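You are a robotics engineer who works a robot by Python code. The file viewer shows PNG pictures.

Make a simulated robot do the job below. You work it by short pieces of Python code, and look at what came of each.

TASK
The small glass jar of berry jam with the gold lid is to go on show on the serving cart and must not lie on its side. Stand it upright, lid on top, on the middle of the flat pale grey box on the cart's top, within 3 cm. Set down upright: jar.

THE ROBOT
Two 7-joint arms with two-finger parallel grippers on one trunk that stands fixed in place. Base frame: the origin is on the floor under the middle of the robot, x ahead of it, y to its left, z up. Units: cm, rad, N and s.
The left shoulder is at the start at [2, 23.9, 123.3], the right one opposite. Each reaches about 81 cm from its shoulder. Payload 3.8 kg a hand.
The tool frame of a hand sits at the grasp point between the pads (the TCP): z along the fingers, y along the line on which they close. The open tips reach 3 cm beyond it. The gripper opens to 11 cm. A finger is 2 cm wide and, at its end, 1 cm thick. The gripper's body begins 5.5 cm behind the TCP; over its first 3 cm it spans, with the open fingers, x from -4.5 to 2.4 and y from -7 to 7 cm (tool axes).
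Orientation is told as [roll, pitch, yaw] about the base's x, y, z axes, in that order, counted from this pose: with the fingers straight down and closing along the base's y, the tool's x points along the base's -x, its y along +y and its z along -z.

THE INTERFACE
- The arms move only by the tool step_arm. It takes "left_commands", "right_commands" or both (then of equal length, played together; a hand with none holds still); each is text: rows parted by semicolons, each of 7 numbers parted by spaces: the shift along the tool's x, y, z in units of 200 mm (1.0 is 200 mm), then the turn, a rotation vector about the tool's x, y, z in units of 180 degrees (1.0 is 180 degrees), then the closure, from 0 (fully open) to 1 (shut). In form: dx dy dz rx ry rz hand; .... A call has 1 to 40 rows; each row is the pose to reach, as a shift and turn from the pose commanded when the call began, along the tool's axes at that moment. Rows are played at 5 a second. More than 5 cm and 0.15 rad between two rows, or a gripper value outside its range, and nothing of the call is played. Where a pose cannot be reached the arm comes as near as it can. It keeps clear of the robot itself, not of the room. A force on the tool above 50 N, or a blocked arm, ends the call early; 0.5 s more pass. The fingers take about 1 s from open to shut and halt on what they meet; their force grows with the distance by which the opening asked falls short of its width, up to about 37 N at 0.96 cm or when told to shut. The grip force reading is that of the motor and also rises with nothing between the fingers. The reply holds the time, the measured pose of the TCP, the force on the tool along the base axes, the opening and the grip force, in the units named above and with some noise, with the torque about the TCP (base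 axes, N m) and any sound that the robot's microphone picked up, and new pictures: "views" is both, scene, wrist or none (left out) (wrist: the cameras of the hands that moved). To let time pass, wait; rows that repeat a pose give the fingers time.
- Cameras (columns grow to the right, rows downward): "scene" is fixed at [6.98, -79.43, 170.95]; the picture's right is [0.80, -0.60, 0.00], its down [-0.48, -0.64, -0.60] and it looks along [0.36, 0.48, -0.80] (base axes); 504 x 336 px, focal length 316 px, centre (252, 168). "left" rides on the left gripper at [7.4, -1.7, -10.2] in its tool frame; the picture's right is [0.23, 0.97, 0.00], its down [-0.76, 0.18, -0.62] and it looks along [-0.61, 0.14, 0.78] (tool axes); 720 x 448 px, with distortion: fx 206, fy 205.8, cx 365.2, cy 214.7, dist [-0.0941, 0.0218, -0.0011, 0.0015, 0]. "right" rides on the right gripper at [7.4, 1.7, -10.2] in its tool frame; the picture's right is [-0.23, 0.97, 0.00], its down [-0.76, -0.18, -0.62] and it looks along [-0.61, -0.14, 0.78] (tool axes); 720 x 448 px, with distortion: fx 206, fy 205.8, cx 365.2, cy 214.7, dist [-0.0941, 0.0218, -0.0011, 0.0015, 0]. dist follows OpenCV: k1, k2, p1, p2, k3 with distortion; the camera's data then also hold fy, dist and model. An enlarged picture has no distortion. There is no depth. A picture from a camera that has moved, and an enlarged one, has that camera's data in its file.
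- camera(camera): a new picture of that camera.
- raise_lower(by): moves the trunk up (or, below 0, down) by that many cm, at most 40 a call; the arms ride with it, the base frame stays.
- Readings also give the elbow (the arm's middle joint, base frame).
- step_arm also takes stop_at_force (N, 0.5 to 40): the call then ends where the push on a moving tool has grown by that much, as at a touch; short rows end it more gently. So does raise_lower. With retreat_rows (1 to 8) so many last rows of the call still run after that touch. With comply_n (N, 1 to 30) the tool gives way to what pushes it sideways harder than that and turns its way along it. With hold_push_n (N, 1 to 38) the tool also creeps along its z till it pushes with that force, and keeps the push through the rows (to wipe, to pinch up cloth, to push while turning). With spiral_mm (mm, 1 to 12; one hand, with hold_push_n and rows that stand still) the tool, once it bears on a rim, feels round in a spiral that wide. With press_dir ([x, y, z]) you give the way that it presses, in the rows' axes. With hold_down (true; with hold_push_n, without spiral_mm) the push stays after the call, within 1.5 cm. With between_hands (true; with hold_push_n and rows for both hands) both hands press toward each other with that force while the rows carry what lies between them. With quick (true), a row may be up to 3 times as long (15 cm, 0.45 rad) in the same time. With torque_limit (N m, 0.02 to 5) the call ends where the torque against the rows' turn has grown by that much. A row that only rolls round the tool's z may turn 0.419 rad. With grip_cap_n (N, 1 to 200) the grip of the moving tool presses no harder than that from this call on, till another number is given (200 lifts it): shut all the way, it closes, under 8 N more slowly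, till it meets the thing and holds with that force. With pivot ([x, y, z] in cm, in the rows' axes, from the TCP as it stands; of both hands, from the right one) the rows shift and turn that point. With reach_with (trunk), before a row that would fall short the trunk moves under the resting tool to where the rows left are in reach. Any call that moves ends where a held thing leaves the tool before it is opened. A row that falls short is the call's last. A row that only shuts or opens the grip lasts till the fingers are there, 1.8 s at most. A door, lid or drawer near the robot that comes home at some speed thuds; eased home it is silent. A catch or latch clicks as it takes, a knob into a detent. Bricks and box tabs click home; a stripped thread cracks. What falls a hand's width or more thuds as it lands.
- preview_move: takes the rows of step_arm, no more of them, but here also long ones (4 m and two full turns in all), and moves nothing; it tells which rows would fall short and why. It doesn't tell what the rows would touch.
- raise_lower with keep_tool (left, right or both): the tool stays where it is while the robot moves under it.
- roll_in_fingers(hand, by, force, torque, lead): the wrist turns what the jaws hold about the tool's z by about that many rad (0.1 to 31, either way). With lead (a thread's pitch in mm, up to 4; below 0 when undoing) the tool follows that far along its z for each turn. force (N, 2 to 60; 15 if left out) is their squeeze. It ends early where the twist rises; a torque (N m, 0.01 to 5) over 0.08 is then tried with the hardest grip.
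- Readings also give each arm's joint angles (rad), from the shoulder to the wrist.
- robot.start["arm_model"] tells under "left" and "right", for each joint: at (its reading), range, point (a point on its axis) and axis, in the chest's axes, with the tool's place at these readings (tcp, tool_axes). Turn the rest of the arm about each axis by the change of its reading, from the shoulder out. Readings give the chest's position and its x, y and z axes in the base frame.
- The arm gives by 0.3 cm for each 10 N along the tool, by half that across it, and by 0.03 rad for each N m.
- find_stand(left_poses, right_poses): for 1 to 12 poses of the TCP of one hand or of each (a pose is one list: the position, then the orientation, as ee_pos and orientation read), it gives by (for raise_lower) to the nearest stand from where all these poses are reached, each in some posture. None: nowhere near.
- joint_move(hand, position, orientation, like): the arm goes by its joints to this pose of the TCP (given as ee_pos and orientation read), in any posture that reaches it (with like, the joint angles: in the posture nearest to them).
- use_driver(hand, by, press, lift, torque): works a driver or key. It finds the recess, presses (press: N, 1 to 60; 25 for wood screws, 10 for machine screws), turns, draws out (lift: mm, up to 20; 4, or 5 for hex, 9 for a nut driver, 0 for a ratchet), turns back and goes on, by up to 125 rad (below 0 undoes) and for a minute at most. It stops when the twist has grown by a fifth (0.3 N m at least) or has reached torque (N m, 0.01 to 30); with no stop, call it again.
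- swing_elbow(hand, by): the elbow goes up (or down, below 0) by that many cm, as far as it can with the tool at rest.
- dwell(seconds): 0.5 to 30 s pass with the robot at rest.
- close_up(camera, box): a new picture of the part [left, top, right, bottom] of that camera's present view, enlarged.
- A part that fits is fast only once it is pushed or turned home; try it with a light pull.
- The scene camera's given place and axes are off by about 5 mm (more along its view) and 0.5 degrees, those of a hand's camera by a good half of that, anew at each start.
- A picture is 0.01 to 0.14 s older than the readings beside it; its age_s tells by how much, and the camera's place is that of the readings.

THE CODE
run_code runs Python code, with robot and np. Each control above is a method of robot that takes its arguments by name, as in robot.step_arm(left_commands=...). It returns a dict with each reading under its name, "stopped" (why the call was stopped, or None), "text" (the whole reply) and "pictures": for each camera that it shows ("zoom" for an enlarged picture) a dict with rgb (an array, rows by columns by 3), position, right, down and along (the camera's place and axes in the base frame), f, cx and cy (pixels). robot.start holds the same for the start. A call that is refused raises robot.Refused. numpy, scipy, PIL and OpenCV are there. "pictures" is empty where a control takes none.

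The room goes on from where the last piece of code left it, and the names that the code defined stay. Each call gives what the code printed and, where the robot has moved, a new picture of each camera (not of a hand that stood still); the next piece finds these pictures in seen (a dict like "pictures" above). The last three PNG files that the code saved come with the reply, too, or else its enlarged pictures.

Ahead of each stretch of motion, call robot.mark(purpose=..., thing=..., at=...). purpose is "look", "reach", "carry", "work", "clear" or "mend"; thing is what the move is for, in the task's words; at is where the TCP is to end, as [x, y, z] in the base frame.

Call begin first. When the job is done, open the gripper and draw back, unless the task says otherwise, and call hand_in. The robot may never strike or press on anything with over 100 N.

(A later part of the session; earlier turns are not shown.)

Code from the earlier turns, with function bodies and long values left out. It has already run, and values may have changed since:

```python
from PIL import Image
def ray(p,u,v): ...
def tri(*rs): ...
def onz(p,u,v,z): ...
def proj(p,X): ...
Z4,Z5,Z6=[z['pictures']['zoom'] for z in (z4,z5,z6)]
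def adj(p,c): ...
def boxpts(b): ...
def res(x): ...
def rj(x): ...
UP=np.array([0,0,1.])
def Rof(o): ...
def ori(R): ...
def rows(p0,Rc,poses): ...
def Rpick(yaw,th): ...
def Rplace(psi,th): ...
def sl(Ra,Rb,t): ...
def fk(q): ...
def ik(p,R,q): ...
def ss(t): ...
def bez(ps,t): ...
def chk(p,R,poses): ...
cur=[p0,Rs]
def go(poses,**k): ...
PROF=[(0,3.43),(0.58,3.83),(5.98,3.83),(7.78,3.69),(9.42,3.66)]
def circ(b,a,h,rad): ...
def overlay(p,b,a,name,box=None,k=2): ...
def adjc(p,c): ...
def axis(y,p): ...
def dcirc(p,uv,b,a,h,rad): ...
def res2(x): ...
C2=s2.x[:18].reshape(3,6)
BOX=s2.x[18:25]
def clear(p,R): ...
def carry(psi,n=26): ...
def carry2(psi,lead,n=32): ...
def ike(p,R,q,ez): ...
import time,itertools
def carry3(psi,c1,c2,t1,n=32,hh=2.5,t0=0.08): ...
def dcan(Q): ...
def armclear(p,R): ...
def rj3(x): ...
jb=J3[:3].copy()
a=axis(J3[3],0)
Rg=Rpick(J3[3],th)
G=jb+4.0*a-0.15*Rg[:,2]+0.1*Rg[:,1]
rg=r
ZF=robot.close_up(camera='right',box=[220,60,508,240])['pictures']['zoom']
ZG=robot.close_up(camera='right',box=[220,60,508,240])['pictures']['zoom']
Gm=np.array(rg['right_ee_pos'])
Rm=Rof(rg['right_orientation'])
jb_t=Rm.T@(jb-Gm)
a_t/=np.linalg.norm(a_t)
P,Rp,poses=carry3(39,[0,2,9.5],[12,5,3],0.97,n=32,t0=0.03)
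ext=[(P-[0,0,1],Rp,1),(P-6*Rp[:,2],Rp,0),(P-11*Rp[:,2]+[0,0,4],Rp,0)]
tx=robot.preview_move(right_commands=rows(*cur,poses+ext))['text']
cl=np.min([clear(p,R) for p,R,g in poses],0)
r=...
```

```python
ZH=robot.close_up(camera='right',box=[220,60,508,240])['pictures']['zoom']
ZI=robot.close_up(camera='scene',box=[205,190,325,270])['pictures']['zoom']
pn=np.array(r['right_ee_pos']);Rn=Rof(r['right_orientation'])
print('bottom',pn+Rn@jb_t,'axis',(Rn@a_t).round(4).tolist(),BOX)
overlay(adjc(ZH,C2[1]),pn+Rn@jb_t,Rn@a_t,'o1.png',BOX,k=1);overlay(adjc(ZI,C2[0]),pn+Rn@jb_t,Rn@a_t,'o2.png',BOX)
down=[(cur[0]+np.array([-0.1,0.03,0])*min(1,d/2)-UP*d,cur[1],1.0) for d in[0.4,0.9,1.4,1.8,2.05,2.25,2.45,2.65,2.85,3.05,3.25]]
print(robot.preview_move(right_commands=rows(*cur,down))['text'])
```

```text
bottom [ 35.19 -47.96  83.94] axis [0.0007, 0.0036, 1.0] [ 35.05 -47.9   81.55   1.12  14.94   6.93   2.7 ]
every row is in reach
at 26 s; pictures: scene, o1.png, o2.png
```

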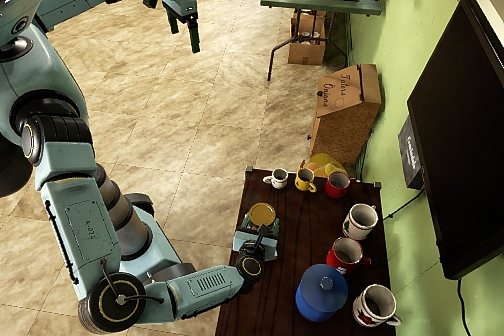

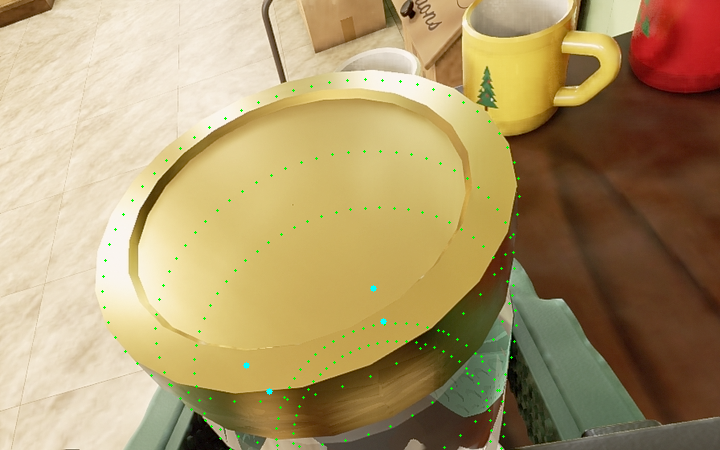

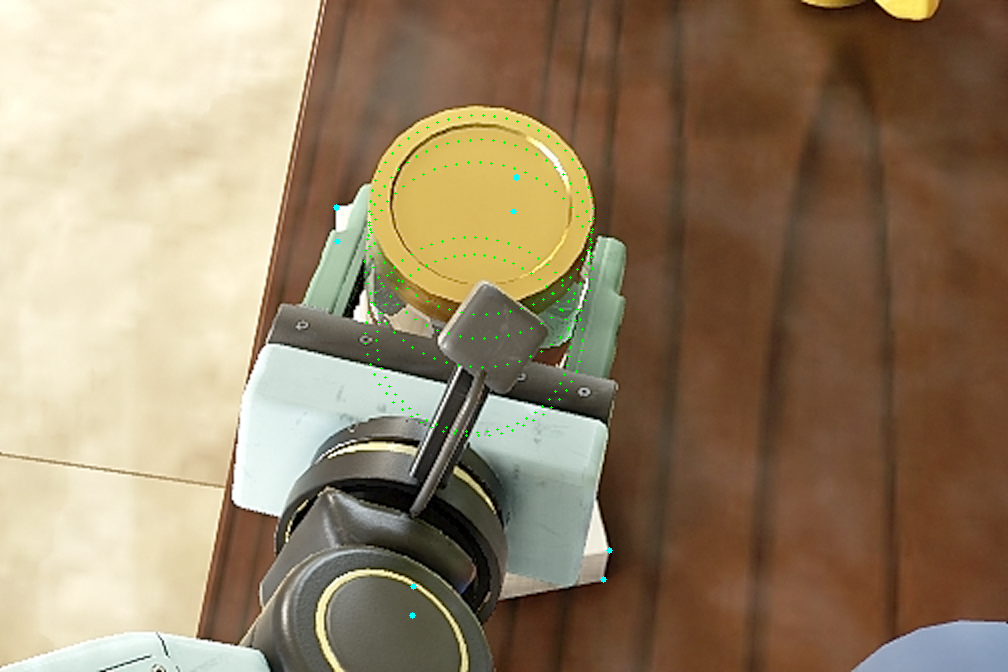

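```python
robot.mark(purpose='carry',thing='small glass jar of berry jam',at=[round(float(v),1) for v in P])
r=go(down,stop_at_force=4)
pn=np.array(r['right_ee_pos']);Rn=Rof(r['right_orientation'])
print('bottom',pn+Rn@jb_t,'axis',(Rn@a_t).round(4).tolist())
```

```text
clock: 29.0
left_ee_pos: [42.18, -1.28, 122.22]
left_orientation: [0.0, 0.001, 0.0]
left_ft_force: [-0.5, -1.0, -0.2]
left_wrist_torque: [0.02, -0.02, -0.06]
left_finger_gap: 11.01
left_gripper_force: 0.1
left_joint angles: [1.681, 0.099, -1.145, 1.436, 1.628, -2.018, 1.374]
left_elbow: [33.82, 24.27, 128.31]
right_ee_pos: [34.95, -47.89, 85.26]
right_orientation: [0.004, 1.17, -2.452]
right_ft_force: [-0.7, 0.5, -3.1]
right_wrist_torque: [0.0, 0.05, -0.01]
right_finger_gap: 7.3
right_gripper_force: 36.8
right_joint angles: [-0.487, 0.951, 0.178, 1.443, 2.424, -0.831, 1.372]
right_elbow: [-4.12, -50.4, 105.96]
right joints allow a turn about the tool's z of: [1.92, -4.538]
trunk travel left (down, up): [-33.1, 23.9]
chest position: [-0.04, 0.1, 123.44]
chest axes: [[1.0, 0.0, -0.0001], [0.0, 1.0, 0.0001], [0.0001, -0.0001, 1.0]]
stopped in row 11 (right hand): the force on the tool changed by as much as was asked; the commanded pose now lies on the row's line, as far along as the tool got
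bottom [ 34.97 -47.88  81.19] axis [0.0004, 0.0023, 1.0]
at 29 s; pictures: scene, right
```

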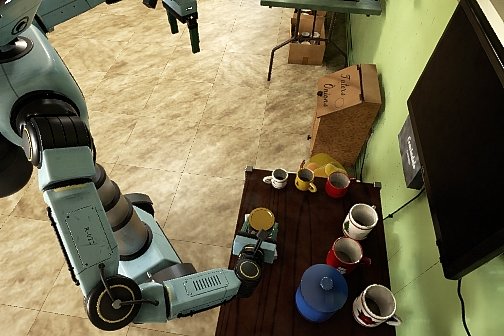

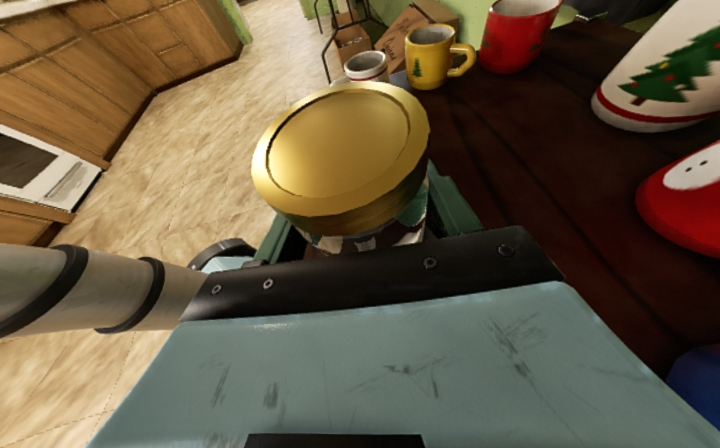

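```python
pa,Ra=cur;E=pa-12*Ra[:,2]+UP*6
poses=[(pa,Ra,0.0)]+[(bez([pa,pa-9*Ra[:,2],E],ss(t)),Ra,0.0) for t in np.linspace(0,1,11)[1:]]
tx=robot.preview_move(right_commands=rows(*cur,poses))['text'];print(tx,E,min(armclear(p,R) for p,R,g in poses))
if 'every row' in tx:
    robot.mark(purpose='clear',thing='small glass jar of berry jam',at=[round(float(v),1) for v in E])
    r=go(poses)
```

```text
every row is in reach [ 26.4  -54.88  95.94] 5.554576208384961
clock: 32.2
left_ee_pos: [42.17, -1.28, 122.22]
left_orientation: [0.0, 0.001, 0.0]
left_ft_force: [-0.3, -0.1, -0.3]
left_wrist_torque: [0.0, 0.01, 0.0]
left_finger_gap: 11.01
left_gripper_force: 0.1
left_joint angles: [1.679, 0.099, -1.145, 1.438, 1.628, -2.016, 1.375]
left_elbow: [33.82, 24.27, 128.31]
right_ee_pos: [26.28, -54.95, 95.85]
right_orientation: [-0.001, 1.175, -2.458]
right_ft_force: [0.4, 0.1, -0.1]
right_wrist_torque: [-0.04, 0.01, -0.01]
right_finger_gap: 11.0
right_gripper_force: 0.0
right_joint angles: [-0.826, 0.826, 0.827, 1.58, 2.281, -1.182, 1.595]
right_elbow: [-11.45, -49.07, 108.24]
right joints allow a turn about the tool's z of: [1.571, -4.712]
trunk travel left (down, up): [-33.1, 23.9]
chest position: [0.03, -0.04, 123.49]
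chest axes: [[1.0, 0.0, 0.0], [0.0, 1.0, 0.0], [0.0, 0.0, 1.0]]
at 32 s; pictures: scene, right
```

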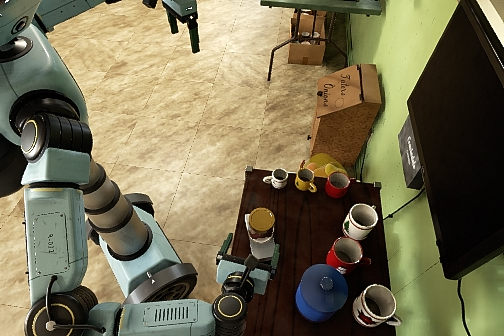

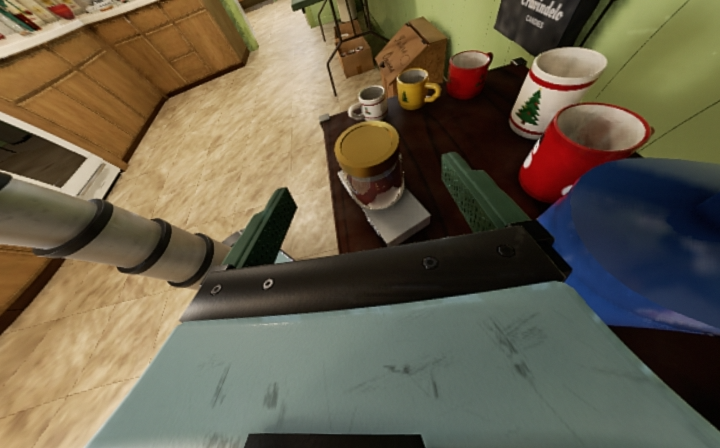

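```python
ZJ=robot.close_up(camera='right',box=[260,105,500,255])['pictures']['zoom']
ZK=robot.close_up(camera='scene',box=[205,190,325,270])['pictures']['zoom']
ZL=robot.close_up(camera='scene',box=[230,156,410,336])['pictures']['zoom']
overlay(adjc(ZJ,C2[1]),BOX[:3],UP,'o1.png',BOX);overlay(adjc(ZK,C2[0]),BOX[:3],UP,'o2.png',BOX)
Image.fromarray(np.hstack([Z4['rgb'],ZL['rgb']])).save('o3.png')
```

```text
at 32 s; pictures: o1.png, o2.png, o3.png
```

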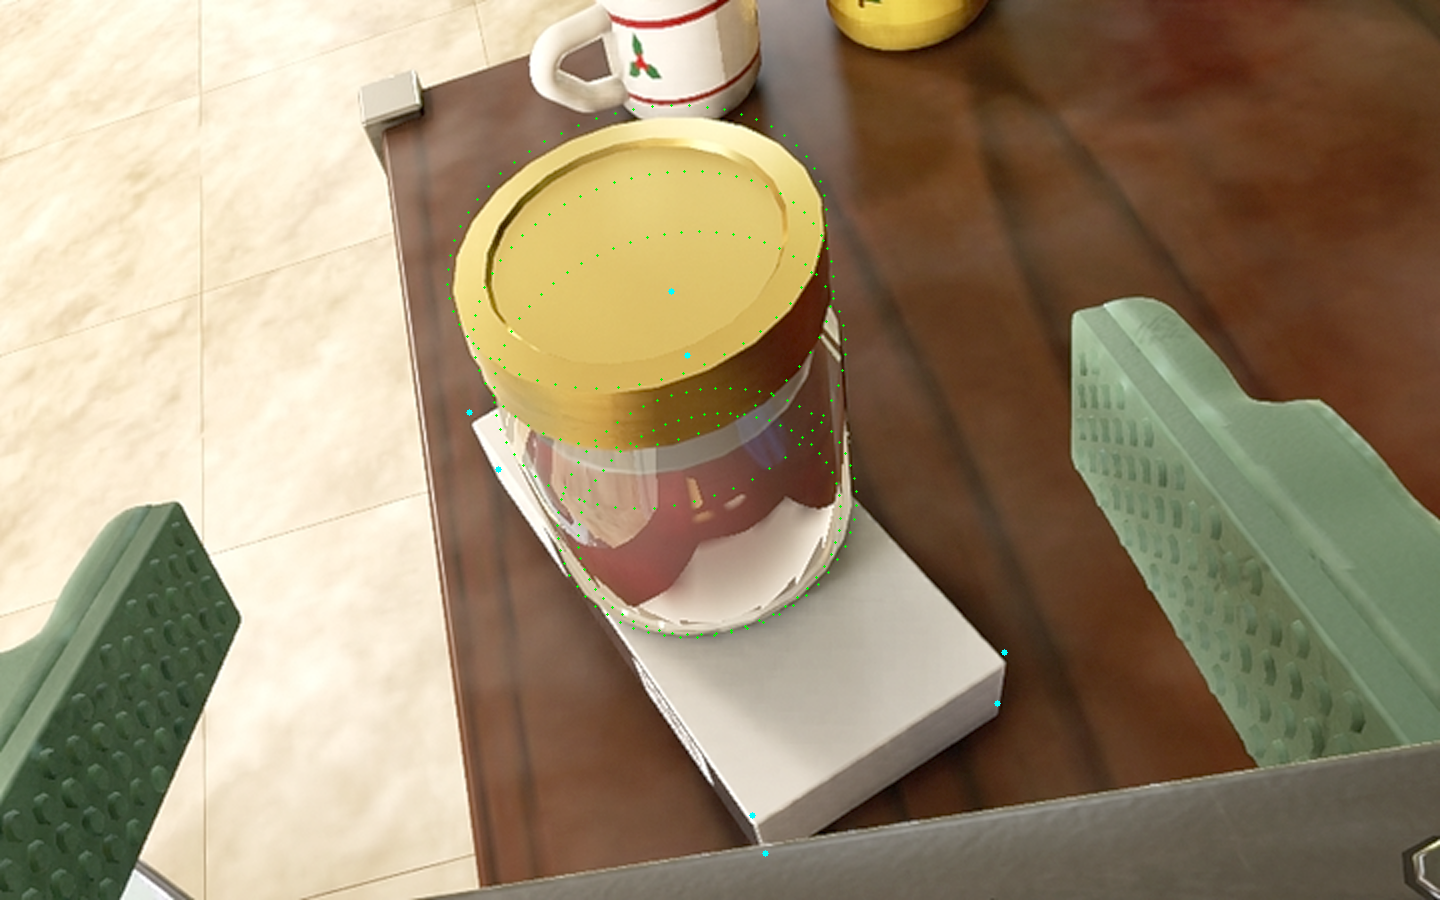

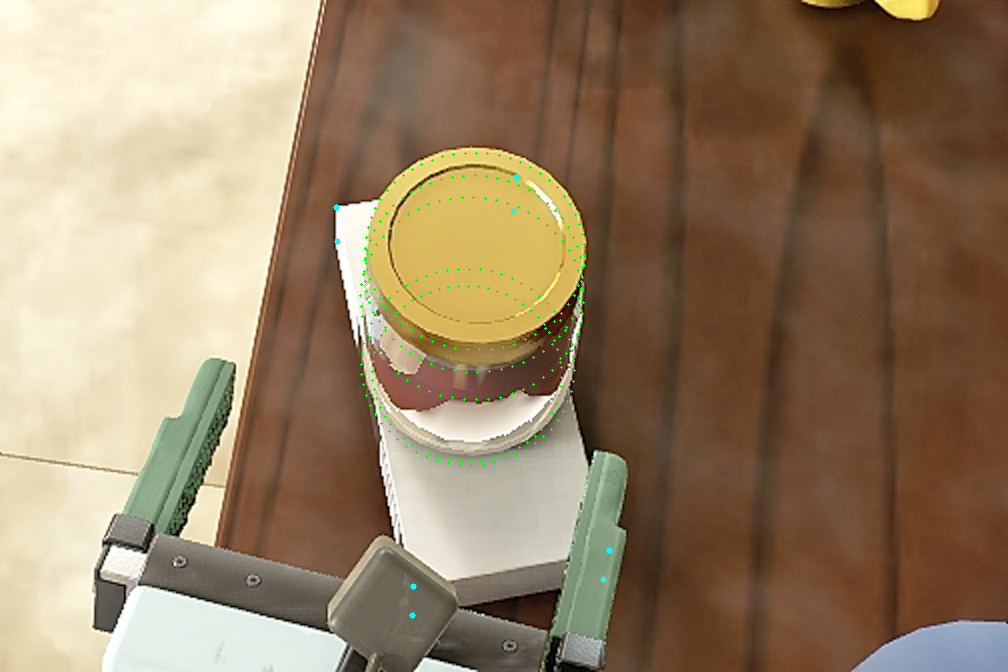

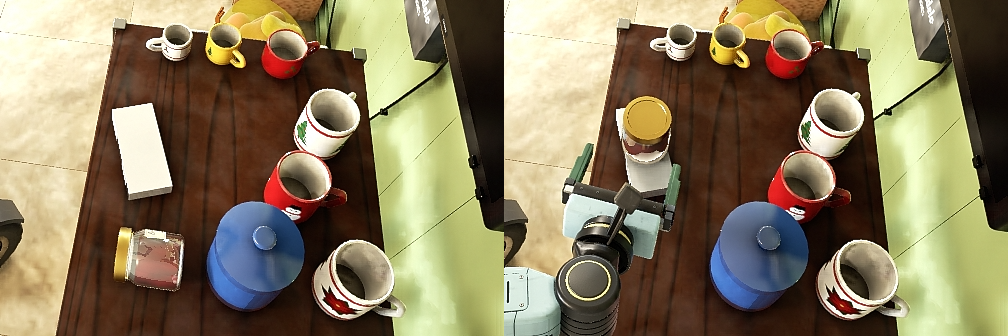

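Request:
hand_in()

```text
Handed in.
```

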